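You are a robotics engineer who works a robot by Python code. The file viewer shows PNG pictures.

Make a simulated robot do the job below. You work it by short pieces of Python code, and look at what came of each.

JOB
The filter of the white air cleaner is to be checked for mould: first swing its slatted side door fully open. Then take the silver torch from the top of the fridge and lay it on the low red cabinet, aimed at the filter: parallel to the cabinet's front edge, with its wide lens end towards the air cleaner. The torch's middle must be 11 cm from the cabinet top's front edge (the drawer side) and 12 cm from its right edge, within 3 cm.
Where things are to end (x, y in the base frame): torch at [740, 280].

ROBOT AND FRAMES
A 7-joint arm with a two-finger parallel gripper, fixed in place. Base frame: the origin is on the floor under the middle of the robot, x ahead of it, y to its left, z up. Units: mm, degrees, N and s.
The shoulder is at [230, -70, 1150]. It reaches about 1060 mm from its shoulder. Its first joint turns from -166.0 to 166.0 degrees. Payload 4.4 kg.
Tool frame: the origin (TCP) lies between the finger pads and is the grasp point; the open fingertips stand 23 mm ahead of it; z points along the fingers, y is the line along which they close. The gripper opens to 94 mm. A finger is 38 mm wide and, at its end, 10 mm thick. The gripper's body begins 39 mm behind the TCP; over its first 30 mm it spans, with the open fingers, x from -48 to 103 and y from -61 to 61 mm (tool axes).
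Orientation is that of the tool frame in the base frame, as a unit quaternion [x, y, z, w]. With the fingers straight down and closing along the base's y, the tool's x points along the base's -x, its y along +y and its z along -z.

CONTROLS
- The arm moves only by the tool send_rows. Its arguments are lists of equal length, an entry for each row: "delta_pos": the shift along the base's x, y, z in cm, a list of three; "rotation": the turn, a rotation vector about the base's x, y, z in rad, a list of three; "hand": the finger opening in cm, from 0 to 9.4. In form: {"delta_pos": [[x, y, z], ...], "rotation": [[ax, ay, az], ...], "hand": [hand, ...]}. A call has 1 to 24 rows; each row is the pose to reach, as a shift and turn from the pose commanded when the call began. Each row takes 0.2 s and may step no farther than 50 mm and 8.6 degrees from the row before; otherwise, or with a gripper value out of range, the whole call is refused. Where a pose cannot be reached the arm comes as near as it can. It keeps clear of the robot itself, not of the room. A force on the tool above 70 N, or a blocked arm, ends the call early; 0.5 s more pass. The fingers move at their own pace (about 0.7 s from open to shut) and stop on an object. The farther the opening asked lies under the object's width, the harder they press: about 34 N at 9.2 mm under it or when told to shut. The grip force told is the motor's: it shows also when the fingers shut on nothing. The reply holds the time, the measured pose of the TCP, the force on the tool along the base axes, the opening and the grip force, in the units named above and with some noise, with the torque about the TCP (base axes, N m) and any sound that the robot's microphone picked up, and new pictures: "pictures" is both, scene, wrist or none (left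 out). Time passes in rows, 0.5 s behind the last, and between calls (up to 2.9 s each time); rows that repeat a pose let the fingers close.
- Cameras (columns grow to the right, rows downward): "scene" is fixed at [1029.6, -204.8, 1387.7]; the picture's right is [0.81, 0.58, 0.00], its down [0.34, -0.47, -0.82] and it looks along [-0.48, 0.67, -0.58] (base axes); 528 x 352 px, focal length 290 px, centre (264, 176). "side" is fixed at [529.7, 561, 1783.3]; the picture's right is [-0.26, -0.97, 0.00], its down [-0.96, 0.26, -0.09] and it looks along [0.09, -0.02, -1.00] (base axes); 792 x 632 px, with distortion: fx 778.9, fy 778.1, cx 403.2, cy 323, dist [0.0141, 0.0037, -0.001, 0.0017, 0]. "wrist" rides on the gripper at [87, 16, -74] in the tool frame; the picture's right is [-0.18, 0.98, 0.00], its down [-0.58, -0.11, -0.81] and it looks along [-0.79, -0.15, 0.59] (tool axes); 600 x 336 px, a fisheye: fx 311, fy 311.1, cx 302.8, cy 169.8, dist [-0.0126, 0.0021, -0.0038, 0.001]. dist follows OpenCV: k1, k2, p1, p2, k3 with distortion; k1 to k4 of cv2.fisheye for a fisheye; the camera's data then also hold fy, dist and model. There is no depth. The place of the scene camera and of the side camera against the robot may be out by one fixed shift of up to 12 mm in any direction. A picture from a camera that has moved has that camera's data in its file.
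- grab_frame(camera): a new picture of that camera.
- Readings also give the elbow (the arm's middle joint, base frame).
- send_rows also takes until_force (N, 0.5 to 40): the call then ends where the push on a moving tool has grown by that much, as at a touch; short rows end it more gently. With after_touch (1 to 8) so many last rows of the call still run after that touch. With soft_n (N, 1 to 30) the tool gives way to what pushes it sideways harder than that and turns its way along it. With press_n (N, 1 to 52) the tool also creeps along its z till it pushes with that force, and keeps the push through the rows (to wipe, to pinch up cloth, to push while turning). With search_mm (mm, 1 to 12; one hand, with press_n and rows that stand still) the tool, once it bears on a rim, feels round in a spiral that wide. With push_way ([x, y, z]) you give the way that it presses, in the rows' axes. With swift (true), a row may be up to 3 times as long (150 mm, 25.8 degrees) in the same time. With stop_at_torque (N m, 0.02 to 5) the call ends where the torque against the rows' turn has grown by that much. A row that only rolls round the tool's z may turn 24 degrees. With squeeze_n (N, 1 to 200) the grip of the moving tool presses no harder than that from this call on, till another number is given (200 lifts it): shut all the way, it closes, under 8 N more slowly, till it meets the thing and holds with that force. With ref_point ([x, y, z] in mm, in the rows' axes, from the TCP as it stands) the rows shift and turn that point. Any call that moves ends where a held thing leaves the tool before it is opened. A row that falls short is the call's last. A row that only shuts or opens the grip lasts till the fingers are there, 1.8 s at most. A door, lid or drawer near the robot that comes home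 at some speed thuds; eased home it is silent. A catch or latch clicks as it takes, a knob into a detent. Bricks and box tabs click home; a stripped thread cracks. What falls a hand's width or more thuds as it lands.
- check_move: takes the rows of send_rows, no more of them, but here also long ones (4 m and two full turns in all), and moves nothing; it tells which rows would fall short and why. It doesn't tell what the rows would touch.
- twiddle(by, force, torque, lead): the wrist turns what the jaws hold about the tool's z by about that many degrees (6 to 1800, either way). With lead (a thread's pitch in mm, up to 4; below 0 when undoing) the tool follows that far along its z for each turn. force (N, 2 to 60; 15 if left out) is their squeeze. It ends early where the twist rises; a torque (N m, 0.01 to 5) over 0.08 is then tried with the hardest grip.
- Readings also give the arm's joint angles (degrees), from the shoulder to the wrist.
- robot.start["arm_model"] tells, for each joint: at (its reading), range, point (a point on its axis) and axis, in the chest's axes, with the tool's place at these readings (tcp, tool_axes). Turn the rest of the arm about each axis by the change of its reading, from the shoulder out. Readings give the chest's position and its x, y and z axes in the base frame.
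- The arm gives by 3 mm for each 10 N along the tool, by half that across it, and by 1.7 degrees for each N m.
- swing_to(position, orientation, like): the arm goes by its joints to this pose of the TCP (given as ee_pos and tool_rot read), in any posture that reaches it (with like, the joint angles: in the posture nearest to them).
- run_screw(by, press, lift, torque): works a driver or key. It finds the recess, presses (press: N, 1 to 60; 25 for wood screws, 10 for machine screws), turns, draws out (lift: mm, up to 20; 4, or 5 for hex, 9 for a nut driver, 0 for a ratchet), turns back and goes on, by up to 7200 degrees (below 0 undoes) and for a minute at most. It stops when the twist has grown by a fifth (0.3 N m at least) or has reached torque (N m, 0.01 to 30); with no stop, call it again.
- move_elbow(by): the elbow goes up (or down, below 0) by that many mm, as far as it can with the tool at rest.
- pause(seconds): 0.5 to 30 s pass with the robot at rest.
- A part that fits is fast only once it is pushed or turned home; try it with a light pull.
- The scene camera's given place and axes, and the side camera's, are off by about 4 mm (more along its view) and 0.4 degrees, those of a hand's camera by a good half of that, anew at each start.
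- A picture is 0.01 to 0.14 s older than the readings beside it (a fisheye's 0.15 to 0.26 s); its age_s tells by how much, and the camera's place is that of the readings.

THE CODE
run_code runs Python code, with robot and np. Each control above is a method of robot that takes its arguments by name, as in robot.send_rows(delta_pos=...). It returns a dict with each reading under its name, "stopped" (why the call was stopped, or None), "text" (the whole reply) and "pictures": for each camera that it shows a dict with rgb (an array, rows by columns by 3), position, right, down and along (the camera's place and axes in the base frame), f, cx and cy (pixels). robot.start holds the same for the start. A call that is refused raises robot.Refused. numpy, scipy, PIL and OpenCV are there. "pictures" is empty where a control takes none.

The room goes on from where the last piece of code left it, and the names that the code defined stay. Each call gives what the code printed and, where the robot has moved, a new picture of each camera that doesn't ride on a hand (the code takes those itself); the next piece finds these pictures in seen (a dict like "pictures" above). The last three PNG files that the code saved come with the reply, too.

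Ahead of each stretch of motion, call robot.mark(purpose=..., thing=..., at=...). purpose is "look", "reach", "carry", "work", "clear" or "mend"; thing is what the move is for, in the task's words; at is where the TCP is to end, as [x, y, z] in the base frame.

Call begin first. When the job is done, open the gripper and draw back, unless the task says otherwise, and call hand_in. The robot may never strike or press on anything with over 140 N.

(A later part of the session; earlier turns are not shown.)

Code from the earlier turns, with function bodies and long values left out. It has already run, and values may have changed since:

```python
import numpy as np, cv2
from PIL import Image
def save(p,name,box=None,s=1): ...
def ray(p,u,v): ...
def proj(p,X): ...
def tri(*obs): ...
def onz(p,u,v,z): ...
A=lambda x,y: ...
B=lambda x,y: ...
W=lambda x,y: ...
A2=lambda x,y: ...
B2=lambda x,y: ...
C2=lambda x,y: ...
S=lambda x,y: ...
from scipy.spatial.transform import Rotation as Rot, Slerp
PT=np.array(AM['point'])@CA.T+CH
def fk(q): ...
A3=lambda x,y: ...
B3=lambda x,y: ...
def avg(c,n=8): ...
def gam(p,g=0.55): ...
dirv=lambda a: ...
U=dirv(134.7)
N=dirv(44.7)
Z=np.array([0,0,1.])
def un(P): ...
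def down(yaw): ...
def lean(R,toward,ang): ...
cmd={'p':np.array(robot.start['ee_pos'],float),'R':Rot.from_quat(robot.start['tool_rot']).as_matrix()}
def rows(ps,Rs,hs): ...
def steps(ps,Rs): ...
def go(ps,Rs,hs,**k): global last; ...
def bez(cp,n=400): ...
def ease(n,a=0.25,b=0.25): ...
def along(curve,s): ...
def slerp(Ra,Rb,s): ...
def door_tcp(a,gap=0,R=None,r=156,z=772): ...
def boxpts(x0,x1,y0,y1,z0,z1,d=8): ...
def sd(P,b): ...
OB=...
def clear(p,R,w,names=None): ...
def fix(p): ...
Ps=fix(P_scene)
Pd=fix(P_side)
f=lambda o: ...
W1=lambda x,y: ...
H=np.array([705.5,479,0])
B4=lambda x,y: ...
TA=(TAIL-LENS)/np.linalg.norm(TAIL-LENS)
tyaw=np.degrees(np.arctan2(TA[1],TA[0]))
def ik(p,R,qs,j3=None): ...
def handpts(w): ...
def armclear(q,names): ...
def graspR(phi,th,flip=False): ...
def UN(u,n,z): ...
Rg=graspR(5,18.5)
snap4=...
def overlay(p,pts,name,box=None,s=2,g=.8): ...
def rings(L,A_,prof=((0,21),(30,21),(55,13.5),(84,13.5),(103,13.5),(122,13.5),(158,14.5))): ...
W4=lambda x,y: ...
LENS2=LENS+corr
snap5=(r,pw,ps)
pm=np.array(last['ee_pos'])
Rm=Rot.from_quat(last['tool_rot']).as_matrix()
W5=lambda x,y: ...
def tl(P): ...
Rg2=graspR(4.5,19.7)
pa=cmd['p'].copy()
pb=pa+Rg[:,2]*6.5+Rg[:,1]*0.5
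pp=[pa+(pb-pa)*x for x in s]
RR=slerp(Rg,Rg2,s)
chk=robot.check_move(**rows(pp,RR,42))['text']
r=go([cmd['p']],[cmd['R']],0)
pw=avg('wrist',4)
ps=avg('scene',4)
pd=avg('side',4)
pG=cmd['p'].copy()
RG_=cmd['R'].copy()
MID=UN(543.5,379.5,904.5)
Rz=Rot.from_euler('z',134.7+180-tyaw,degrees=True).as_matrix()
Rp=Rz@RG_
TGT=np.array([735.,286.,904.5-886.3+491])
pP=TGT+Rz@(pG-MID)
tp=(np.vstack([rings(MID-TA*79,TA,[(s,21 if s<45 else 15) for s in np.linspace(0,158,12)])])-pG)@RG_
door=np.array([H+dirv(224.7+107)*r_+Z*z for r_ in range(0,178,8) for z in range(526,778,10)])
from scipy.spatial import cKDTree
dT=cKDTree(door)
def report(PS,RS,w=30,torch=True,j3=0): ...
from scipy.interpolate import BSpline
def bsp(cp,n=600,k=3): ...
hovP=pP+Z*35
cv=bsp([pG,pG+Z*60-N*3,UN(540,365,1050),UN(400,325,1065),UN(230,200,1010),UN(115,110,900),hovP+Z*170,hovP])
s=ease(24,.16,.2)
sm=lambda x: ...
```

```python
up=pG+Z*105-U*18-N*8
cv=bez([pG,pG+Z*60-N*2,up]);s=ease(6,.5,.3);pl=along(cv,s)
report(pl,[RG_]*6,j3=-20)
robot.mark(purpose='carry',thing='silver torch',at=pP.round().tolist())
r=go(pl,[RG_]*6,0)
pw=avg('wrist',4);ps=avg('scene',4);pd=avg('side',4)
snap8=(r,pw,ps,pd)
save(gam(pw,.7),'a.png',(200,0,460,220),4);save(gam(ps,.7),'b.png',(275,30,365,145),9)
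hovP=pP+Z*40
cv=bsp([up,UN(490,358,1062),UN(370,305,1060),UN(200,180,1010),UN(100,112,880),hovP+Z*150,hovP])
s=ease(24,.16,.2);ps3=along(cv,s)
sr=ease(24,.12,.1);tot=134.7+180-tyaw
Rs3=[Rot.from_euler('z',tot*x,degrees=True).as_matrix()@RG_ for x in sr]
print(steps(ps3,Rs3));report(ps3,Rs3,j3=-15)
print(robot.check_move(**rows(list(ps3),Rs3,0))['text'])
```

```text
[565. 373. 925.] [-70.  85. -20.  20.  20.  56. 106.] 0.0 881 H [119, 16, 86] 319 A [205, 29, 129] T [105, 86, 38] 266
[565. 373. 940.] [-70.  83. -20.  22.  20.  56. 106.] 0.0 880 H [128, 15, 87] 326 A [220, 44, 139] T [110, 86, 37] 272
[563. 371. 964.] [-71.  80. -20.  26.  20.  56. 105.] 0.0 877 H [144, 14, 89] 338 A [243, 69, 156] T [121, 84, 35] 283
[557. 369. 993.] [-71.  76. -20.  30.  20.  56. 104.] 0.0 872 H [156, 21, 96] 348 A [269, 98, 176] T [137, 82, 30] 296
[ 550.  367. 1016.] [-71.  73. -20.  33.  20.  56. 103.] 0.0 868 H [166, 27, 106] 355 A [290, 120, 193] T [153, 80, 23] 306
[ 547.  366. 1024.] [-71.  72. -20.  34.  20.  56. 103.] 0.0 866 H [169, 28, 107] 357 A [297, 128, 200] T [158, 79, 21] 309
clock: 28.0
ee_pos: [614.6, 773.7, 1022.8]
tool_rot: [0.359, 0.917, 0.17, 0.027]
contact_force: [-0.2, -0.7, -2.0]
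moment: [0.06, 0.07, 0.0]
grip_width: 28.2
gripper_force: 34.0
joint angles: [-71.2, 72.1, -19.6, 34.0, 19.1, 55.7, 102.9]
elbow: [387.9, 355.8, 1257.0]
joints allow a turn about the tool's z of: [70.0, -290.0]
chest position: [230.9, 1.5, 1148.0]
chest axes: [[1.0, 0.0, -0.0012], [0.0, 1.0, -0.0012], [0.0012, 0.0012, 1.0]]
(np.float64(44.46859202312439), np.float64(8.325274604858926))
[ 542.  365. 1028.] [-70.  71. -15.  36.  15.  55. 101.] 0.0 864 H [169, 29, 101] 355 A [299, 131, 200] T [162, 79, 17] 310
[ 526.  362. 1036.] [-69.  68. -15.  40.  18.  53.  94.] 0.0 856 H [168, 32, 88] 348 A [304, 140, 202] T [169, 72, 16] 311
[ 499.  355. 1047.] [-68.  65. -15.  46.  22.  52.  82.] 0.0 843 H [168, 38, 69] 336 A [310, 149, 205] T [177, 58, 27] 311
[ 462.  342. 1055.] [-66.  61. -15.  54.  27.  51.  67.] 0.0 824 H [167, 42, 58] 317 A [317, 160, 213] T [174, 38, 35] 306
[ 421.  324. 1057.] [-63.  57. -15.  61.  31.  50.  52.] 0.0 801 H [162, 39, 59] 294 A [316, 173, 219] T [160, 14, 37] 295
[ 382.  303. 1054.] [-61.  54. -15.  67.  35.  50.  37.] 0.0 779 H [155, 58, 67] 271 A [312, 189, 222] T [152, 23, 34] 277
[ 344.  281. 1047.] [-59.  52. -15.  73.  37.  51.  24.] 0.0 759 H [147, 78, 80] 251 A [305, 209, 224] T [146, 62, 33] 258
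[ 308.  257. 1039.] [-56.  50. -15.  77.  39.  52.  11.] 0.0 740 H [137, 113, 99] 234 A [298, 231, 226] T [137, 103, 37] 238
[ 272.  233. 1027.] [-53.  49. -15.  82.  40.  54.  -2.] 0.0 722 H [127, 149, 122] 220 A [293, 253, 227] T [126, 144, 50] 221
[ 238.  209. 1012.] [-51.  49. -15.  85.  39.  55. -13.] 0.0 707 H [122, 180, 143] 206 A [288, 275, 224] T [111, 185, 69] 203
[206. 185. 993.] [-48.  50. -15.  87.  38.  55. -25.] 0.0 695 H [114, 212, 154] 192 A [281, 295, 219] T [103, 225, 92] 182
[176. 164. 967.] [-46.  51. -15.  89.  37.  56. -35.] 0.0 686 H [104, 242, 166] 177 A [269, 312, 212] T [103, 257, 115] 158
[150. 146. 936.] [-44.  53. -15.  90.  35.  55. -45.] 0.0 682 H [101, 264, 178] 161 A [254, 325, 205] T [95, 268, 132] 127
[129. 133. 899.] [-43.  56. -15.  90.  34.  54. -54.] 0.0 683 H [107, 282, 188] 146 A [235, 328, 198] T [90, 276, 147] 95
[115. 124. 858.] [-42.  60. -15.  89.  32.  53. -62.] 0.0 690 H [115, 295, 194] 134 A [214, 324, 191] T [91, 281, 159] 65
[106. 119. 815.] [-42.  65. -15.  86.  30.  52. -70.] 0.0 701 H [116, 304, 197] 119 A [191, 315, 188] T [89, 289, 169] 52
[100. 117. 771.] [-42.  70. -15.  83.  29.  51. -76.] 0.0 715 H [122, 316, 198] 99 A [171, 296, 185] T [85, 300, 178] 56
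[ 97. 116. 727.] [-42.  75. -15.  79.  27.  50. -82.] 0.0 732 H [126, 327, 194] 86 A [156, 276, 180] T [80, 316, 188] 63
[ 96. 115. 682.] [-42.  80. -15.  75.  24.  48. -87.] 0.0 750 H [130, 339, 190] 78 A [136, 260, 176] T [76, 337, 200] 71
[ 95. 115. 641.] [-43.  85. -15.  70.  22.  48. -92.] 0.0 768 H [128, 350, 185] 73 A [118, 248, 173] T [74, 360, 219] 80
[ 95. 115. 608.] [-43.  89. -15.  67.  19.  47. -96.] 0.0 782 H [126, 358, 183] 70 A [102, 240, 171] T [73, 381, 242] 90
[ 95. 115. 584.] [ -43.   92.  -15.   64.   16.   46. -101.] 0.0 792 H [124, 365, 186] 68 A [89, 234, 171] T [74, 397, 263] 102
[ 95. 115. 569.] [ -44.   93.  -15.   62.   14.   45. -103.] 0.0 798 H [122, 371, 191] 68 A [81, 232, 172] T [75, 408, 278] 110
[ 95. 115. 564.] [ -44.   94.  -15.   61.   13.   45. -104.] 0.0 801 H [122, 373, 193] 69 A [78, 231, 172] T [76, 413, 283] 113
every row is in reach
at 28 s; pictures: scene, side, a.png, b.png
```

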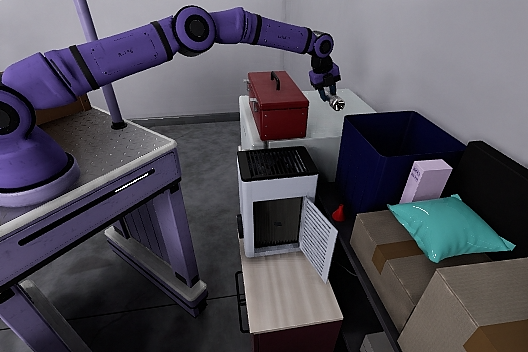

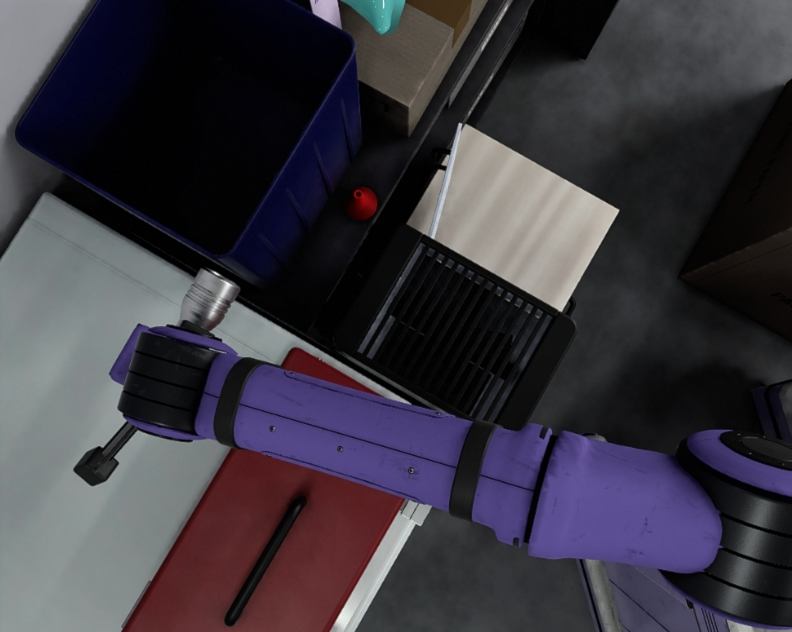

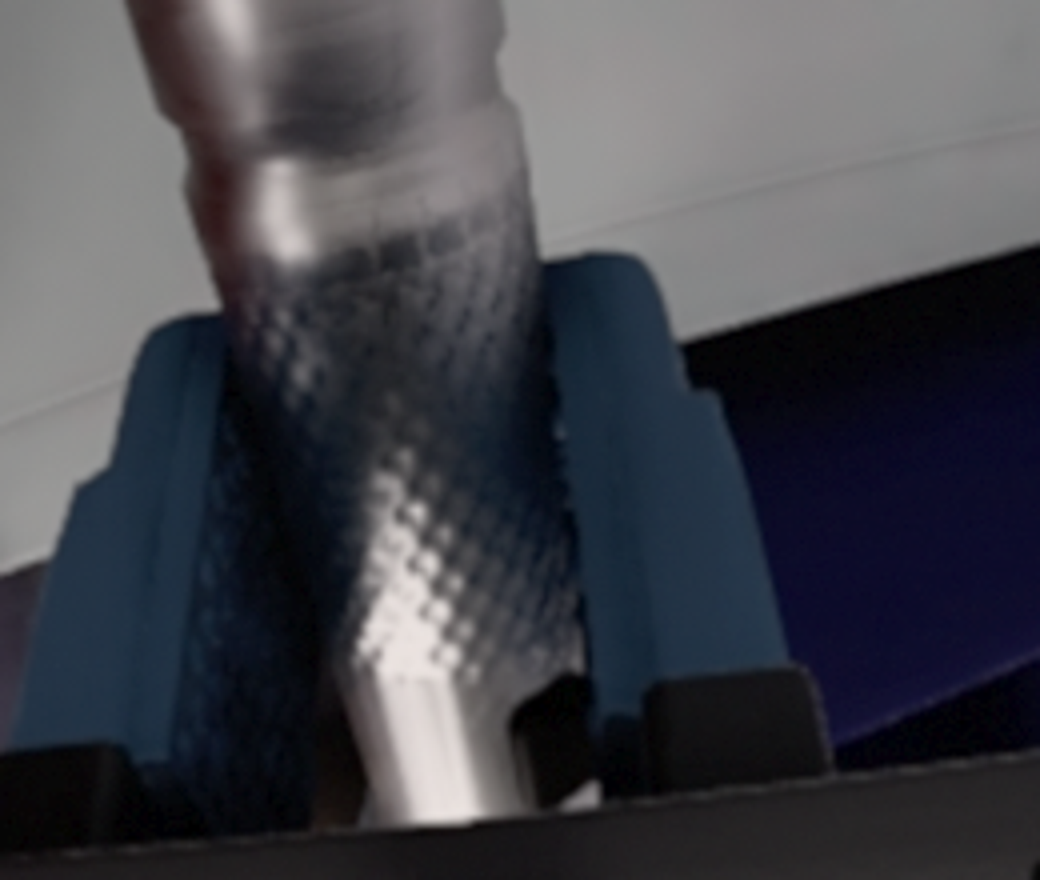

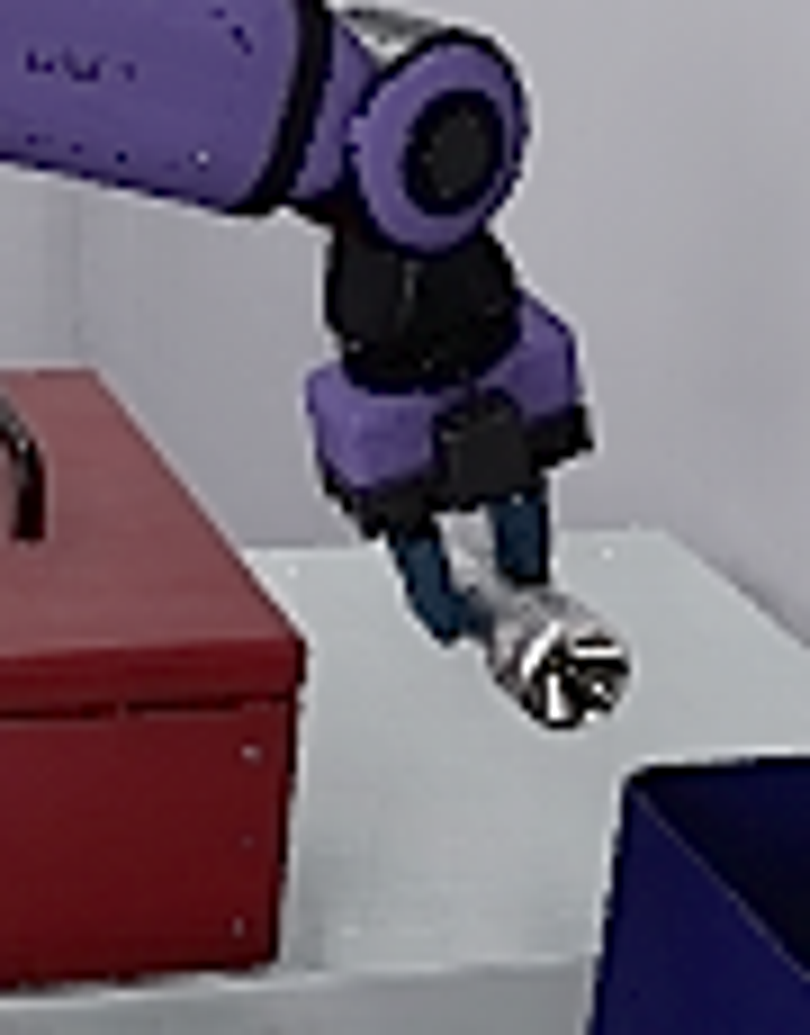

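```python
cv=bsp([up,UN(520,362,1082),UN(375,308,1090),UN(205,178,1020),UN(100,108,880),hovP+Z*150,hovP])
s=ease(24,.16,.2);ps3=along(cv,s)
st=steps(ps3,Rs3);print(st)
mins=[min(float(sd(tp@R.T+p,OB[k]).min()) for k in('cleaner','toolbox','bin')) for p,R in zip(ps3,Rs3)];print(np.round(mins))
chk=robot.check_move(**rows(list(ps3),Rs3,0))['text'];print(chk)
if 'every row is in reach' in chk and st[0]<50 and min(mins)>20:
    robot.mark(purpose='carry',thing='silver torch',at=pP.round().tolist())
    r=go(ps3,Rs3,0)
    pw=avg('wrist',4);ps=avg('scene',4);pd=avg('side',4)
    snap9=(r,pw,ps,pd)
    save(gam(pw,.8),'a.png',None,2);save(gam(ps,.7),'b.png',(200,170,380,352),5.5);save(gam(pd,.7),'c.png',(400,100,660,360),4)
```

```text
(np.float64(45.73136787983039), np.float64(8.325274604858926))
[ 20.  26.  43.  45.  27.  23.  54.  52.  57.  71.  92. 106.  95.  87.
  88.  88.  84.  80.  76.  74.  73.  74.  75.  76.]
every row is in reach
clock: 33.8
ee_pos: [754.9, 276.3, 563.3]
tool_rot: [0.912, -0.372, -0.03, 0.172]
contact_force: [-0.4, -0.3, -2.5]
moment: [-0.05, -0.08, 0.03]
grip_width: 28.2
gripper_force: 34.0
joint angles: [-28.6, 93.7, 12.2, 61.0, -29.8, 47.7, -81.3]
elbow: [632.3, 160.8, 1079.4]
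joints allow a turn about the tool's z of: [300.0, -100.0]
chest position: [232.8, 1.4, 1150.3]
chest axes: [[1.0, 0.0, -0.0016], [0.0, 1.0, -0.0005], [0.0016, 0.0005, 1.0]]
at 34 s; pictures: scene, side, a.png, b.png, c.png
```

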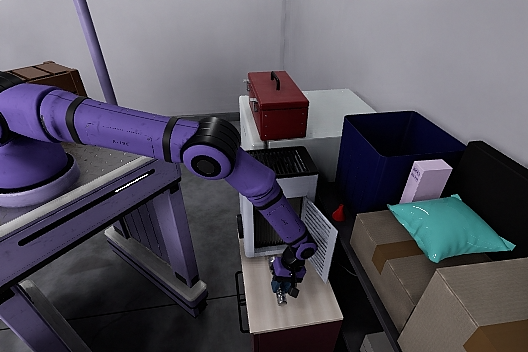

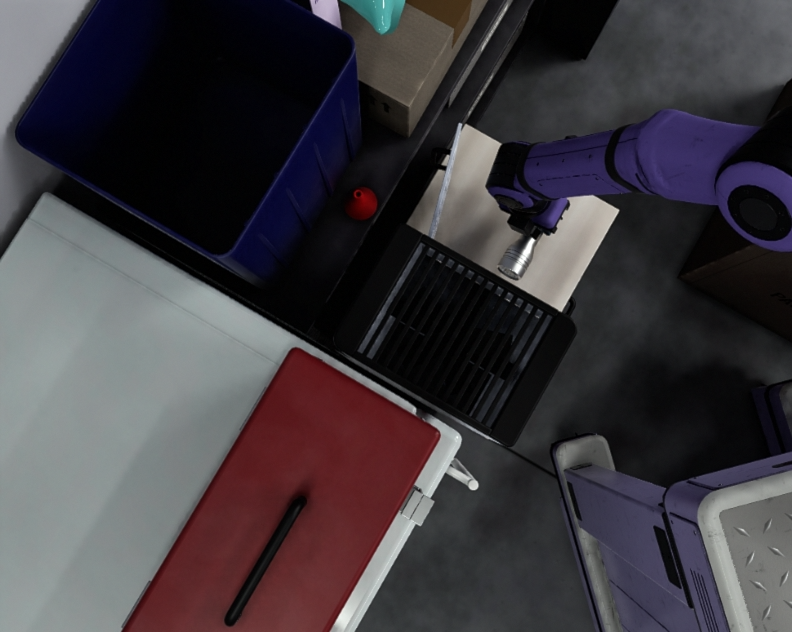

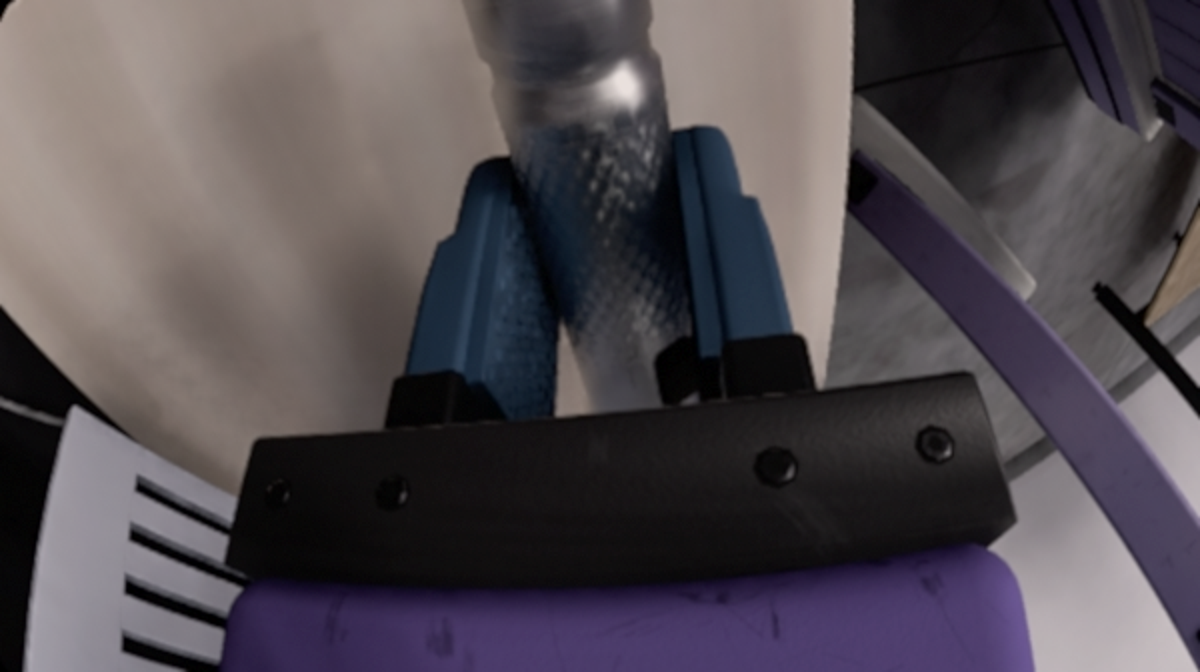

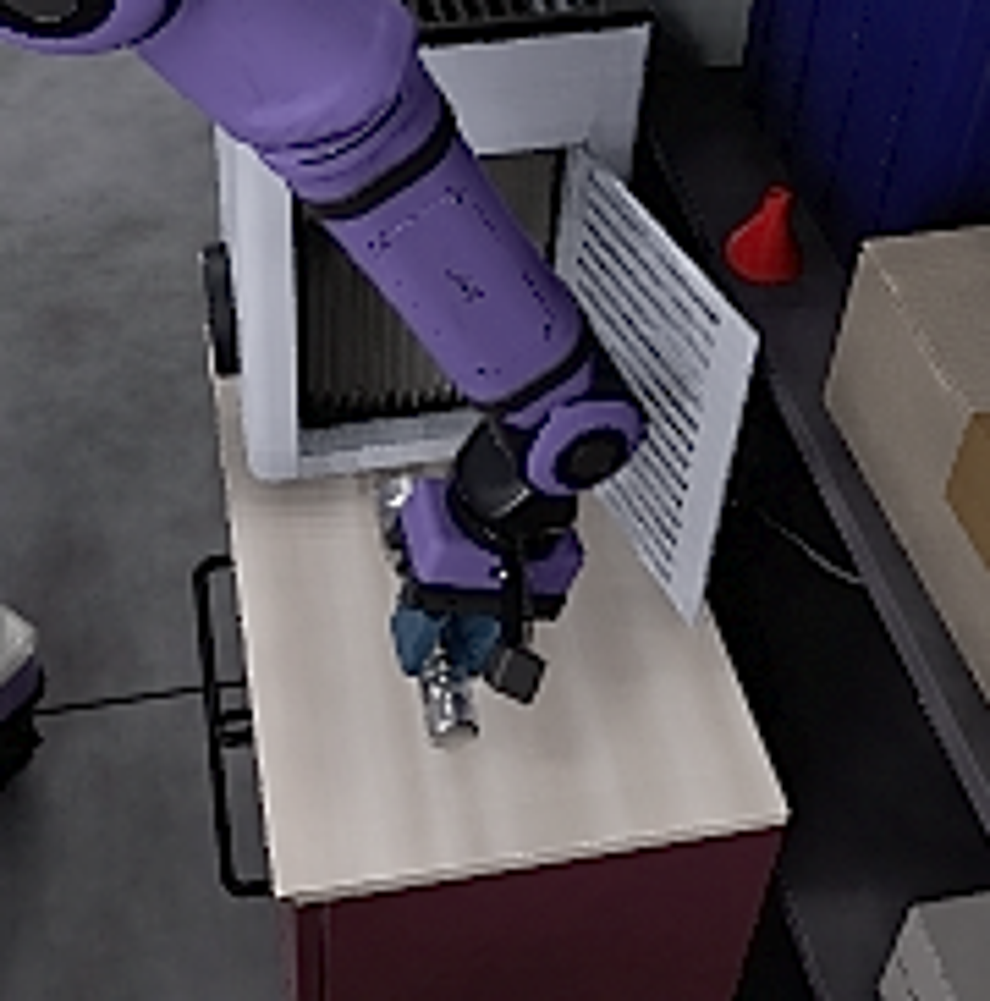

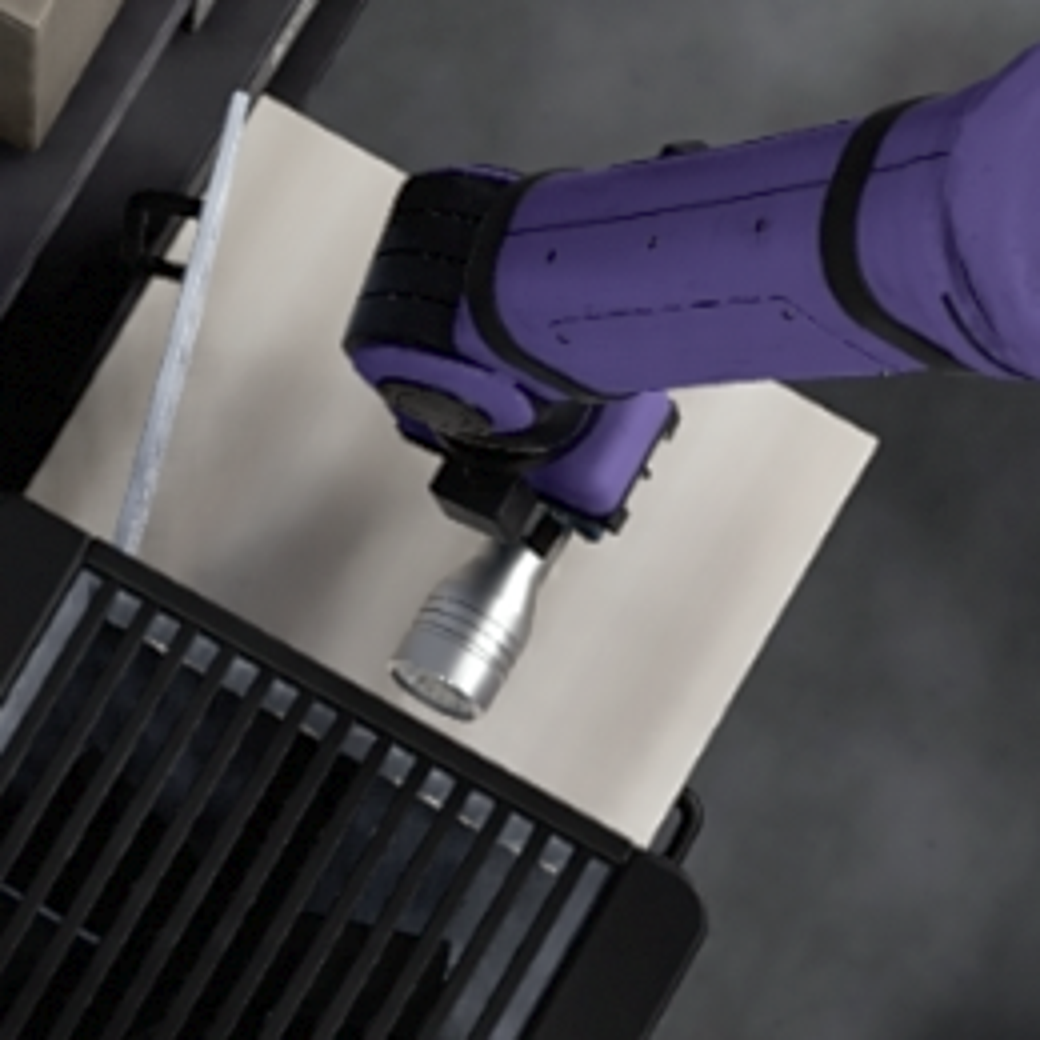

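```python
B9=lambda x,y:(Pd,400+(x+.5)/4-.5,100+(y+.5)/4-.5)
A9=lambda x,y:(Ps,200+(x+.5)/5.5-.5,170+(y+.5)/5.5-.5)
W9=lambda x,y:(snap9[1],(x+.5)/2-.5,(y+.5)/2-.5)
print('lens',un(onz(*B9(434,689),553)),'tail',un(onz(*A9(454,730),547)), 'head (scene)',un(onz(*A9(400,490),553)))
for z in (487,491,495):
    print(z,'front edge by wrist',[un(onz(*W9(*x),z)).round(1)[:2] for x in [(854,10),(852,130),(838,280),(826,375)]],'back',[un(onz(*W9(*x),z)).round(1)[:2] for x in [(3,310),(100,413)]])
print('door bottom',tri(W9(75,406),A9(692,625)))
```

```text
lens [197.44080631 110.69059583 553.        ] tail [ 47.87829473 109.28164939 547.        ] head (scene) [212.35055843 108.70331335 553.        ]
487 front edge by wrist [array([85.9,  3.9]), array([132.9,   3.2]), array([209.2,   3.7]), array([279. ,   3.2])] back [array([ 70.8, 300.4]), array([128.2, 301.2])]
491 front edge by wrist [array([84.1,  7.1]), array([129.9,   6.4]), array([204.3,   6.9]), array([272.4,   6.4])] back [array([ 69.4, 296. ]), array([125.3, 296.9])]
495 front edge by wrist [array([82.3, 10.2]), array([127. ,   9.6]), array([199.4,  10.1]), array([265.7,   9.6])] back [array([ 67.9, 291.8]), array([122.4, 292.5])]
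door bottom (array([860.4, 389.7, 521.3]), [4.5, 4.5])
at 34 s; pictures: none, as the robot has not moved
```

```python
zs=[558,550,542,535,530,527,525,523.5,522,520.5,519,517.5,516,514.5,513]
b=cmd['p']+N*1
robot.mark(purpose='carry',thing='silver torch',at=[round(b[0]),round(b[1]),521])
r=go([np.array([b[0],b[1],z]) for z in zs],[cmd['R']]*len(zs),0,until_force=3.5)
pw=avg('wrist',4);ps=avg('scene',4);pd=avg('side',4)
snap10=(r,pw,ps,pd)
save(gam(pw,.8),'a.png',None,2);save(gam(ps,.7),'b.png',(240,240,340,340),9)
```

```text
clock: 37.4
ee_pos: [756.7, 274.7, 517.6]
tool_rot: [0.912, -0.372, -0.029, 0.172]
contact_force: [0.1, 0.0, -1.8]
moment: [-0.03, -0.04, 0.01]
grip_width: 28.2
gripper_force: 33.9
joint angles: [-29.2, 100.2, 12.6, 52.4, -29.7, 49.4, -82.9]
elbow: [619.4, 154.9, 1027.1]
joints allow a turn about the tool's z of: [290.0, -100.0]
chest position: [232.8, 1.4, 1150.3]
chest axes: [[1.0, 0.0, -0.0016], [0.0, 1.0, -0.0005], [0.0016, 0.0005, 1.0]]
stopped in row 13: the force on the tool changed by as much as was asked; the commanded pose now lies on the row's line, as far along as the tool got
at 37 s; pictures: scene, side, a.png, b.png
```

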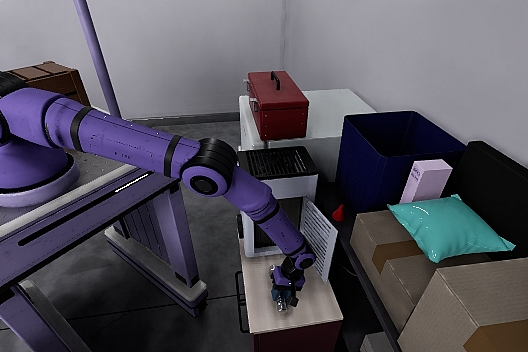

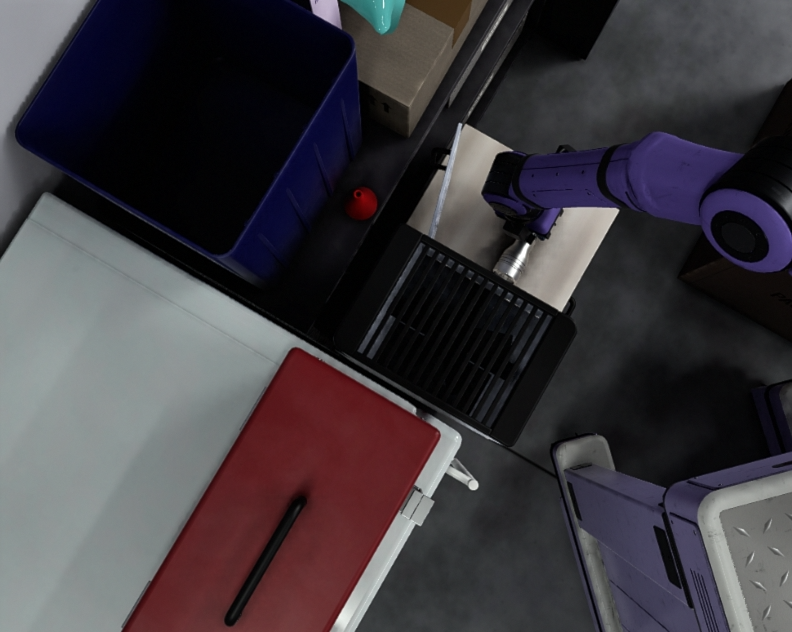

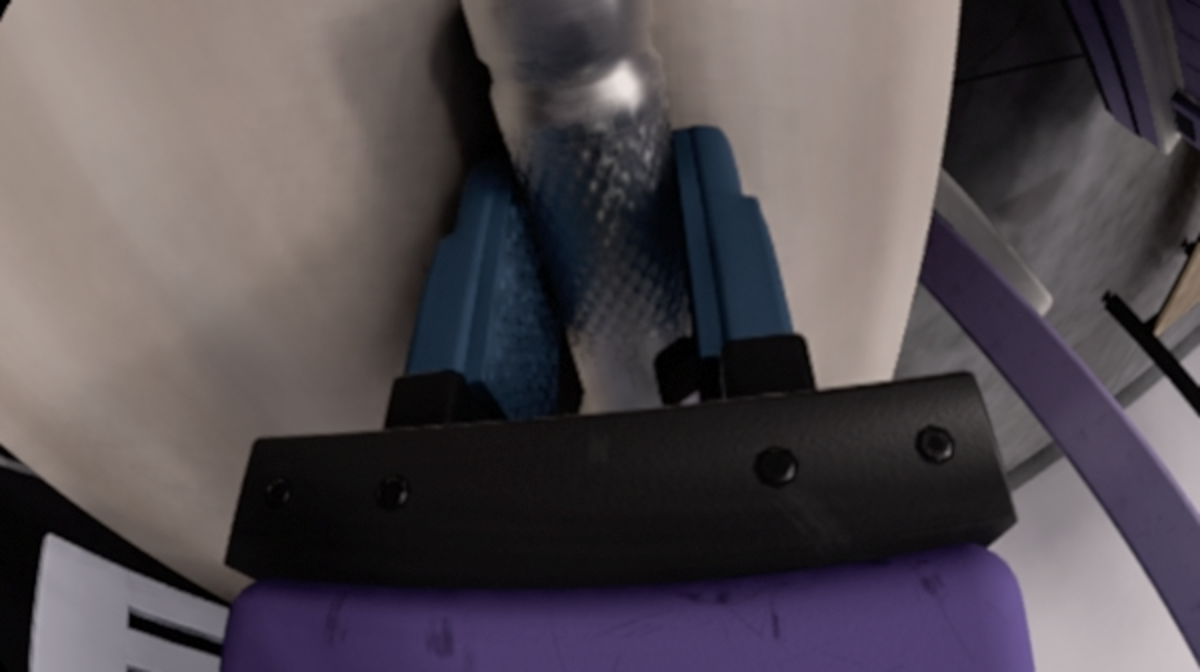

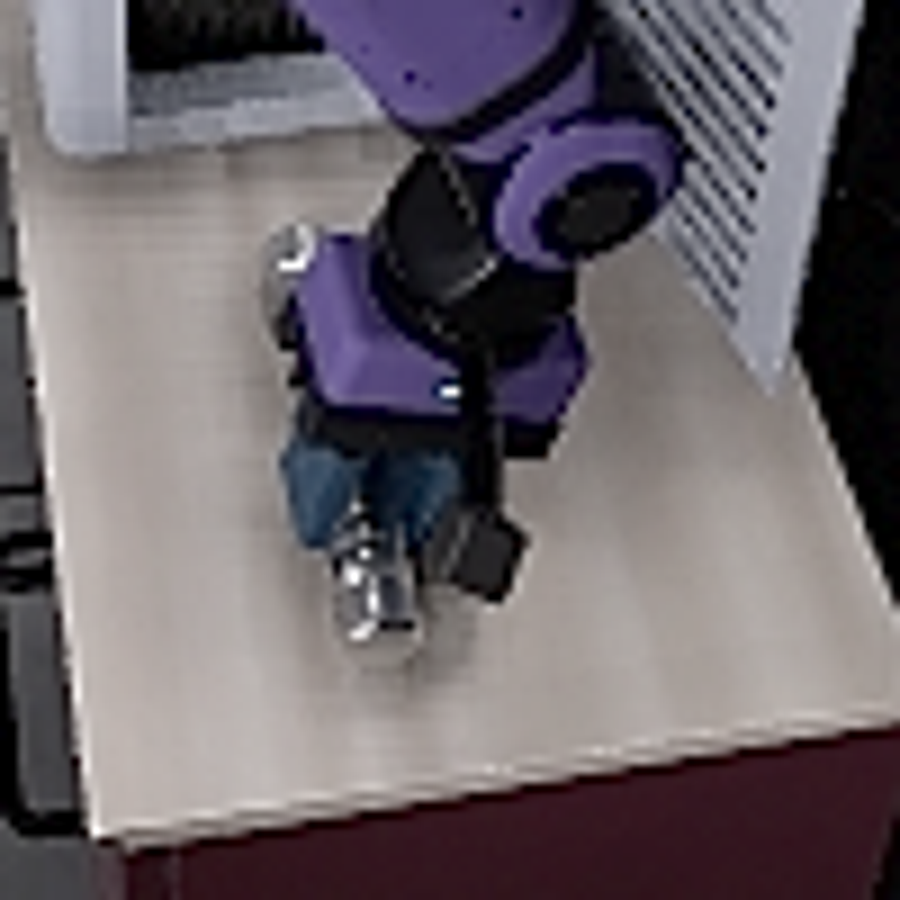

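```python
pr=cmd['p'].copy();Rr=cmd['R'].copy()
robot.mark(purpose='clear',thing='silver torch',at=(pr+Z*2.5).round().tolist())
r=go([pr,pr+Z*0.3,pr+Z*2.5],[Rr]*3,[31,36,43])
pw=avg('wrist',4);ps=avg('scene',4);pd=avg('side',4)
snap11=(r,pw,ps,pd)
save(gam(pw,.8),'a.png',None,2);save(gam(ps,.7),'b.png',(240,240,340,340),9);save(gam(pd,.7),'c.png',(460,180,580,300),8)
```

```text
clock: 38.3
ee_pos: [755.0, 275.7, 521.2]
tool_rot: [0.911, -0.373, -0.029, 0.173]
contact_force: [0.2, -0.7, 0.1]
moment: [-0.02, 0.03, 0.02]
grip_width: 43.0
gripper_force: 0.2
joint angles: [-29.2, 99.8, 12.5, 53.1, -29.7, 49.4, -82.6]
elbow: [620.4, 159.8, 1032.8]
joints allow a turn about the tool's z of: [290.0, -100.0]
chest position: [232.7, 1.3, 1150.4]
chest axes: [[1.0, 0.0, -0.0015], [0.0, 1.0, -0.0005], [0.0015, 0.0005, 1.0]]
at 38 s; pictures: scene, side, a.png, b.png, c.png
```

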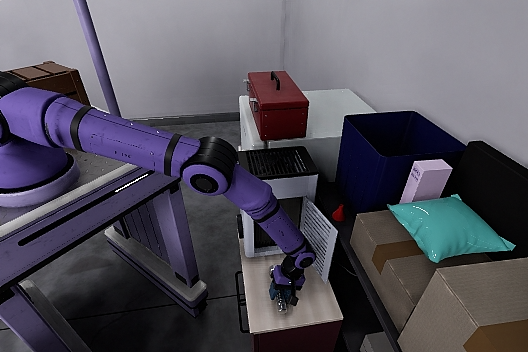

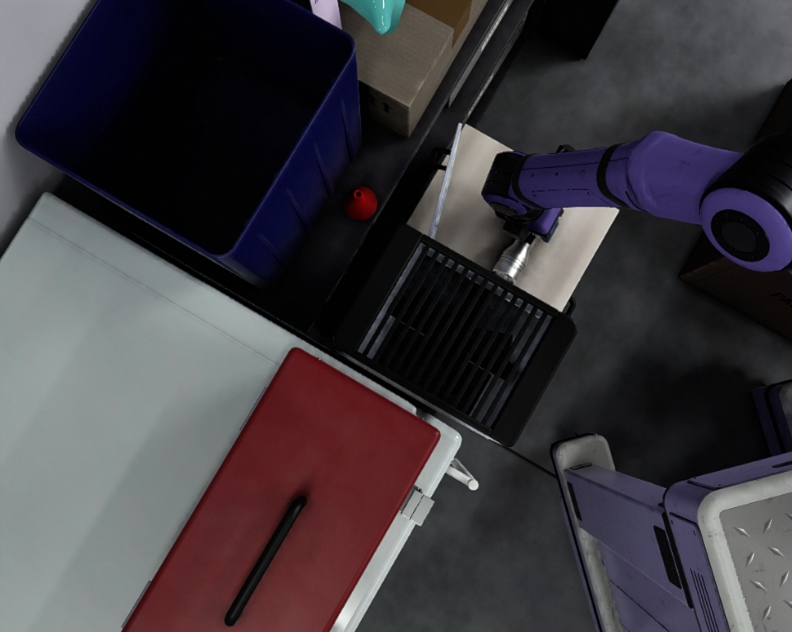

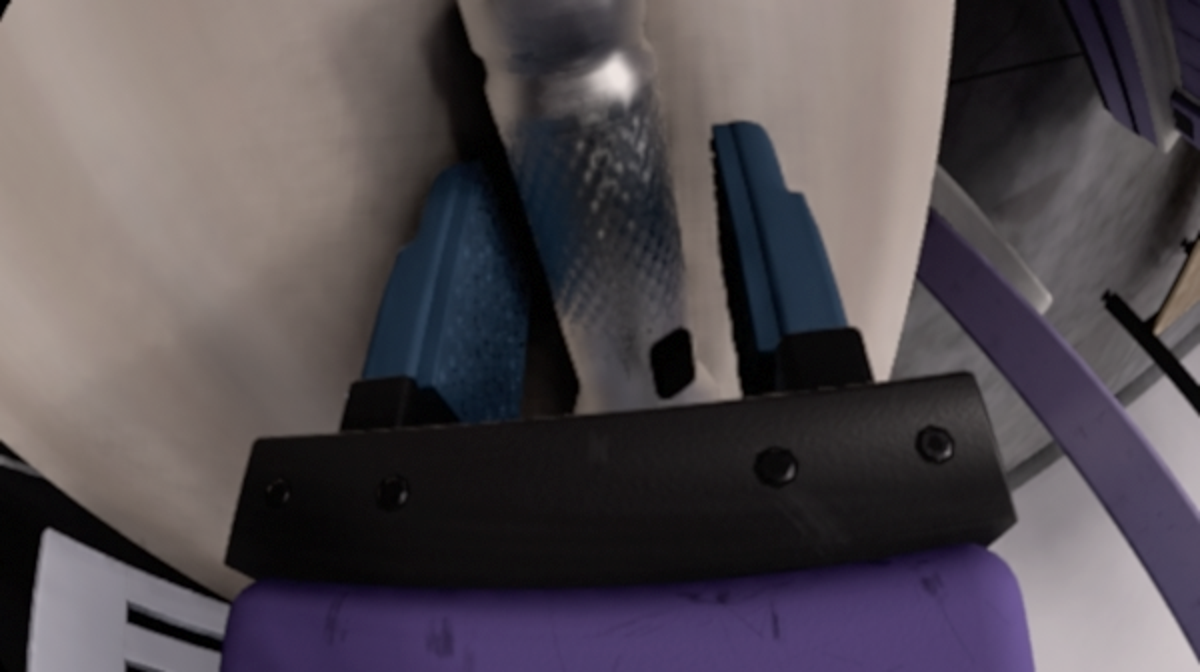

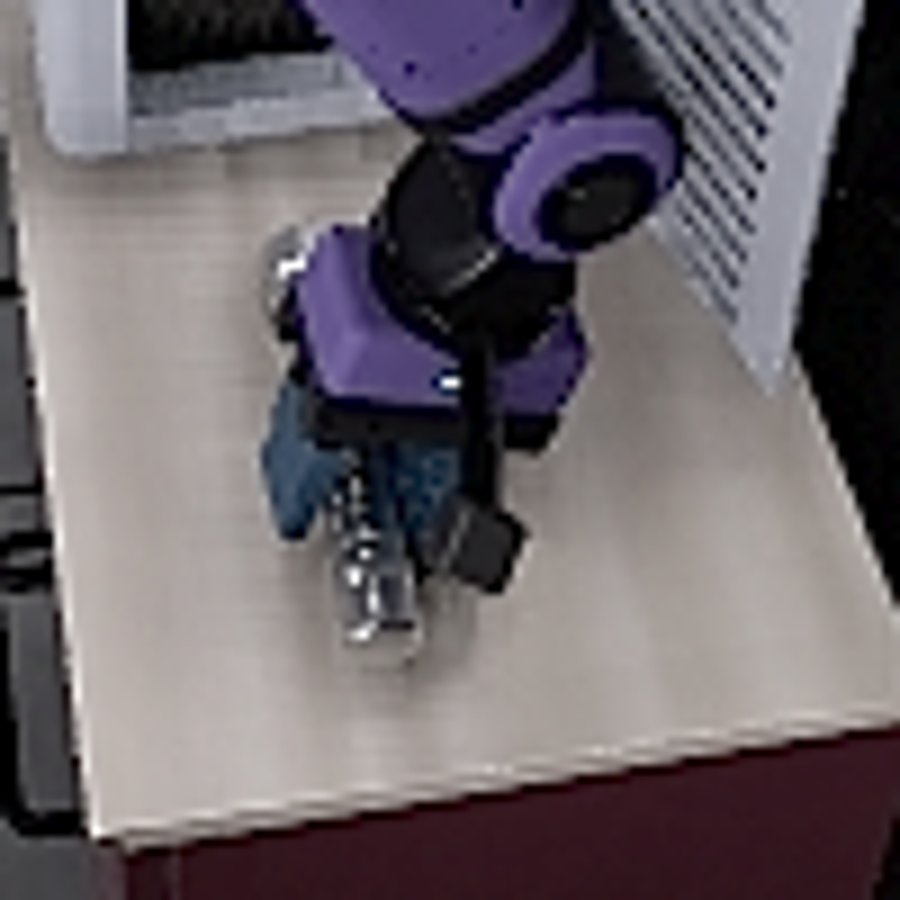

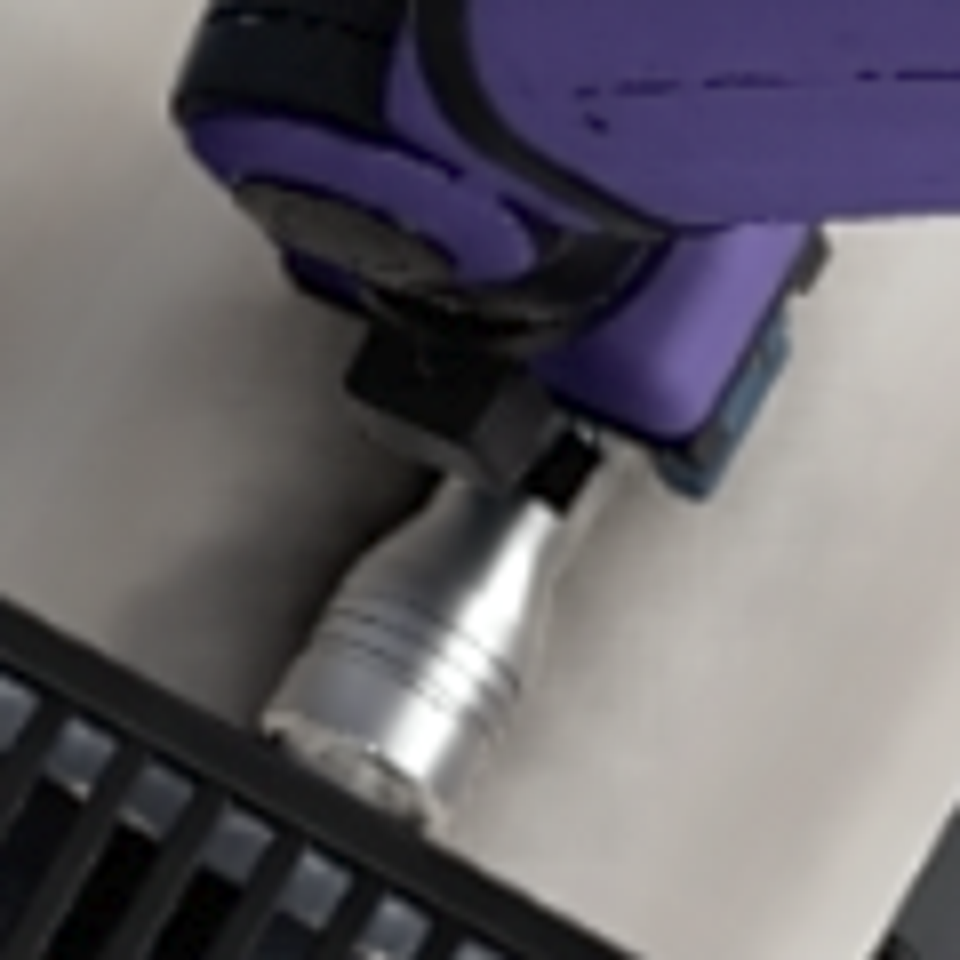

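```python
p0=cmd['p'].copy();end=UN(70,-30,800)
cv=bez([p0,p0-Rr[:,2]*25+Z*70,UN(80,50,730),end]);s=ease(11,.35,.3);pp=along(cv,s)
hs=[43+51*np.clip((p[2]-p0[2]-20)/120,0,1) for p in pp]
print(steps(pp,[Rr]*11),[ (round(dT.query(handpts(h)@Rr.T+p)[0].min()),round(dT.query(p-Rr[:,2]*177)[0])) for p,h in zip(pp,hs)])
robot.mark(purpose='clear',thing='silver torch',at=end.round().tolist())
r=go(pp,[Rr]*11,hs)
ps=avg('scene',6);pd=avg('side',6)
save(gam(ps,.8),'a.png',(200,130,360,352),5);save(pd,'b.png',(380,110,640,370),4)
d=np.abs(pd['rgb'].astype(int)-P_side['rgb'].astype(int)).max(2);Image.fromarray(np.clip(d*3,0,255).astype(np.uint8)).save('c.png')
```

```text
(np.float64(43.478355498789), np.float64(0.0)) [(66, 95), (67, 95), (70, 98), (81, 109), (98, 133), (120, 168), (145, 207), (178, 248), (207, 281), (224, 301), (231, 309)]
clock: 40.9
ee_pos: [667.7, 155.3, 799.4]
tool_rot: [0.912, -0.372, -0.028, 0.17]
contact_force: [-0.7, 0.2, 0.1]
moment: [0.01, -0.01, 0.01]
grip_width: 93.8
gripper_force: 0.2
joint angles: [-22.9, 58.3, 9.5, 110.4, -33.1, 34.0, -75.2]
elbow: [612.9, 96.8, 1358.5]
joints allow a turn about the tool's z of: [330.0, -120.0]
chest position: [232.7, 1.1, 1150.4]
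chest axes: [[1.0, 0.0, -0.0015], [0.0, 1.0, -0.0003], [0.0015, 0.0003, 1.0]]
at 41 s; pictures: scene, side, a.png, b.png, c.png
```

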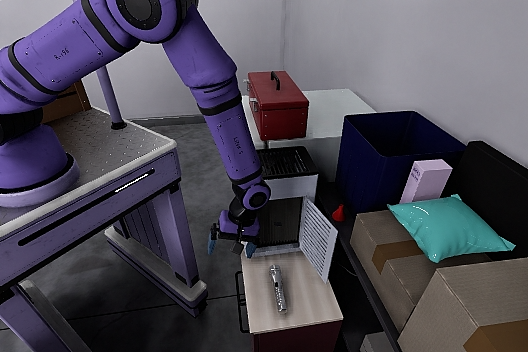

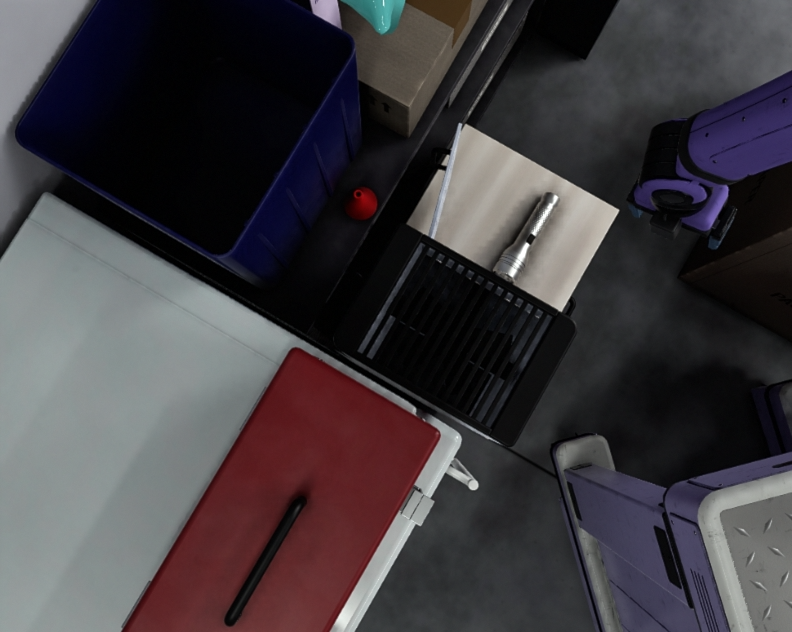

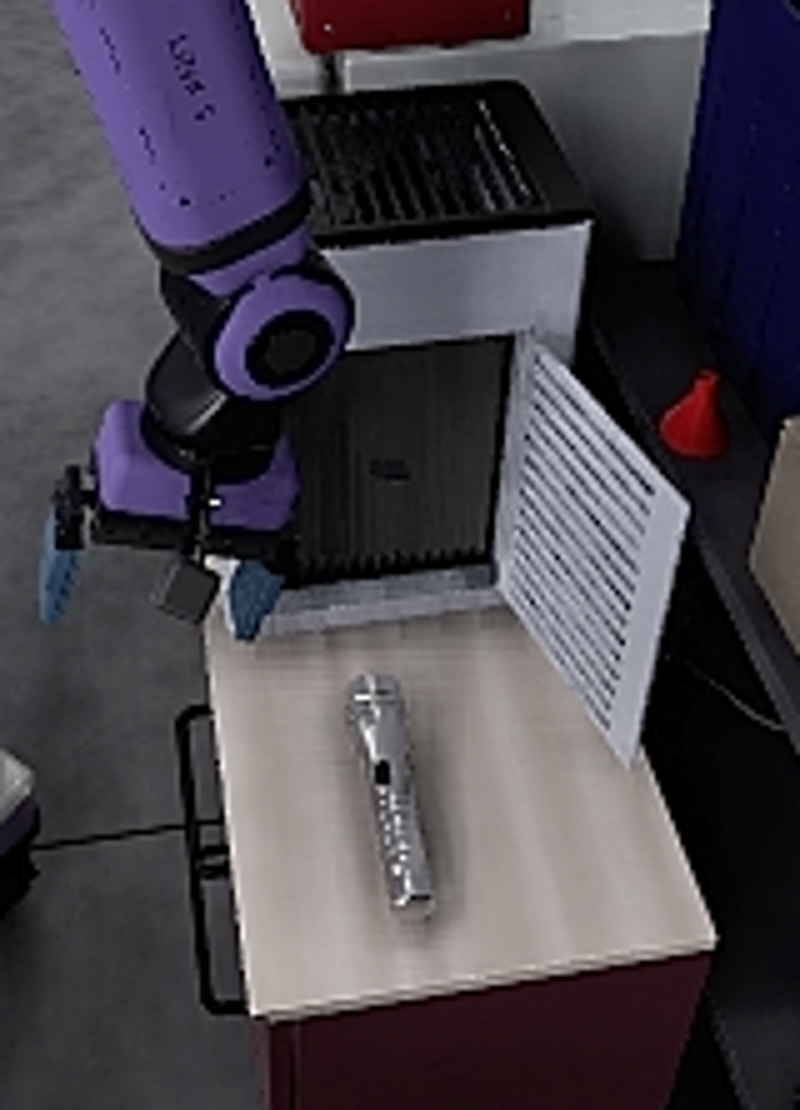

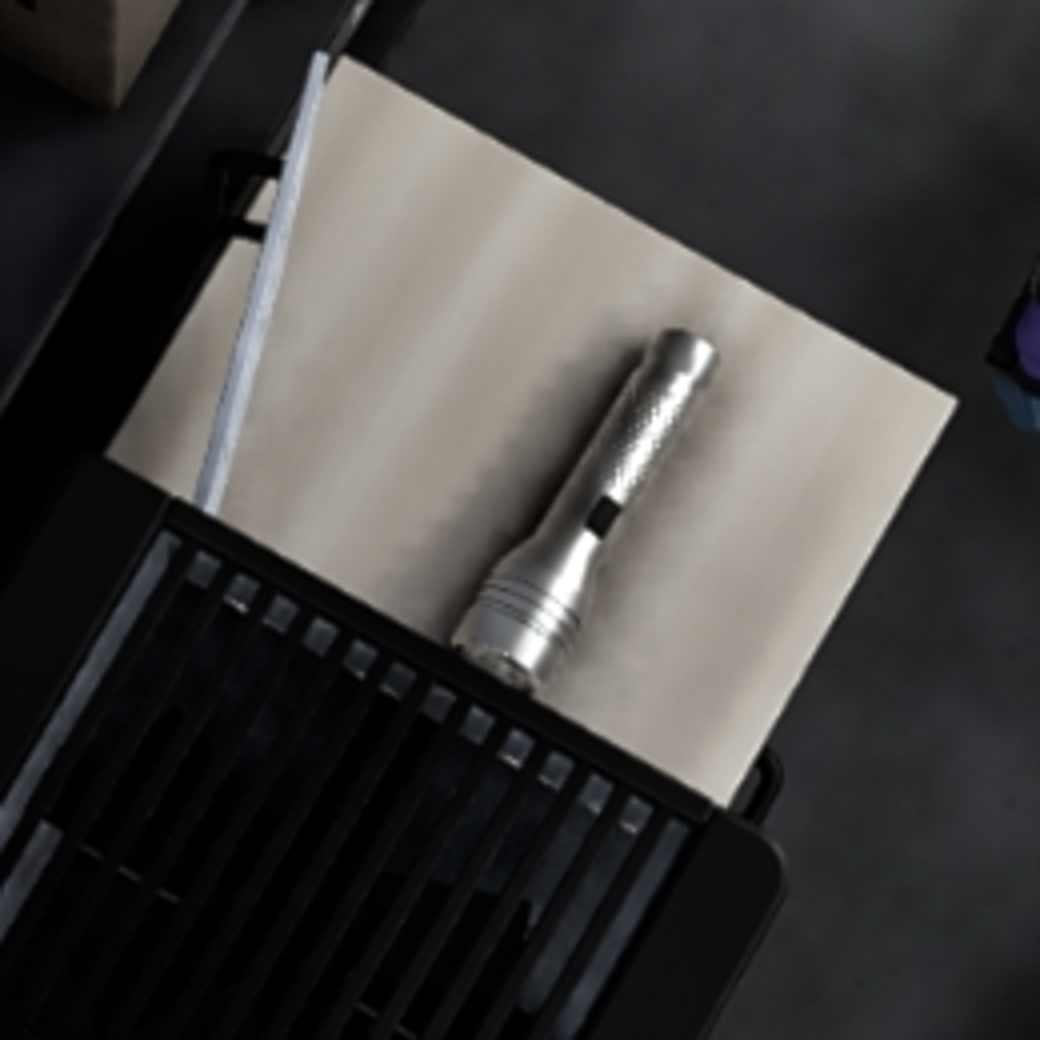

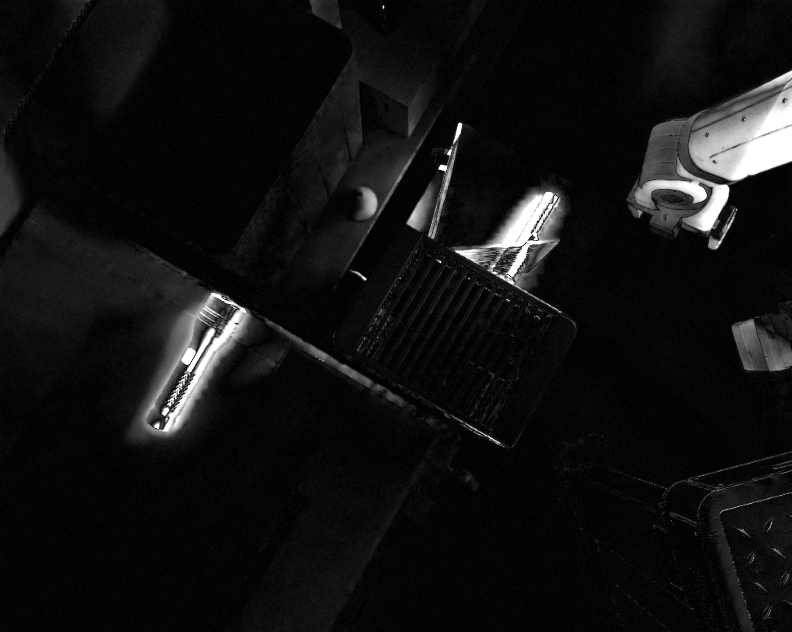

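```python
L=onz(*f(B(497,668)),514);T=onz(*f(B(692,342)),508)
print('middle',(L+T)/2,'from right edge / front edge',un((L+T)/2)[:2].round(1),'length',np.linalg.norm(L-T).round(),'angle to front edge',round(np.degrees(np.arctan2(*(L-T)[[1,0]]))-134.7,1))
a,b=onz(*f(B(208,508)),777),onz(*f(B(321,54)),777);print('door',np.degrees(np.arctan2(*(b-a)[[1,0]]))%360-224.7)
g=lambda p:cv2.cvtColor(p['rgb'],cv2.COLOR_RGB2GRAY).astype(np.float32)
print('cleaner shift px',cv2.phaseCorrelate(g(P_side)[300:440,370:560].copy(),g(pd)[300:440,370:560].copy()))
```

```text
middle [733.4 287.8 511. ] from right edge / front edge [119.3 110.2] length 161.0 angle to front edge -0.8
door 106.41562301930873
cleaner shift px ((0.07832145775306287, -0.07952048781044141), 0.9791474049841916)
at 41 s; pictures: none, as the robot has not moved
```

Request:
hand_in()

```text
Handed in.
```

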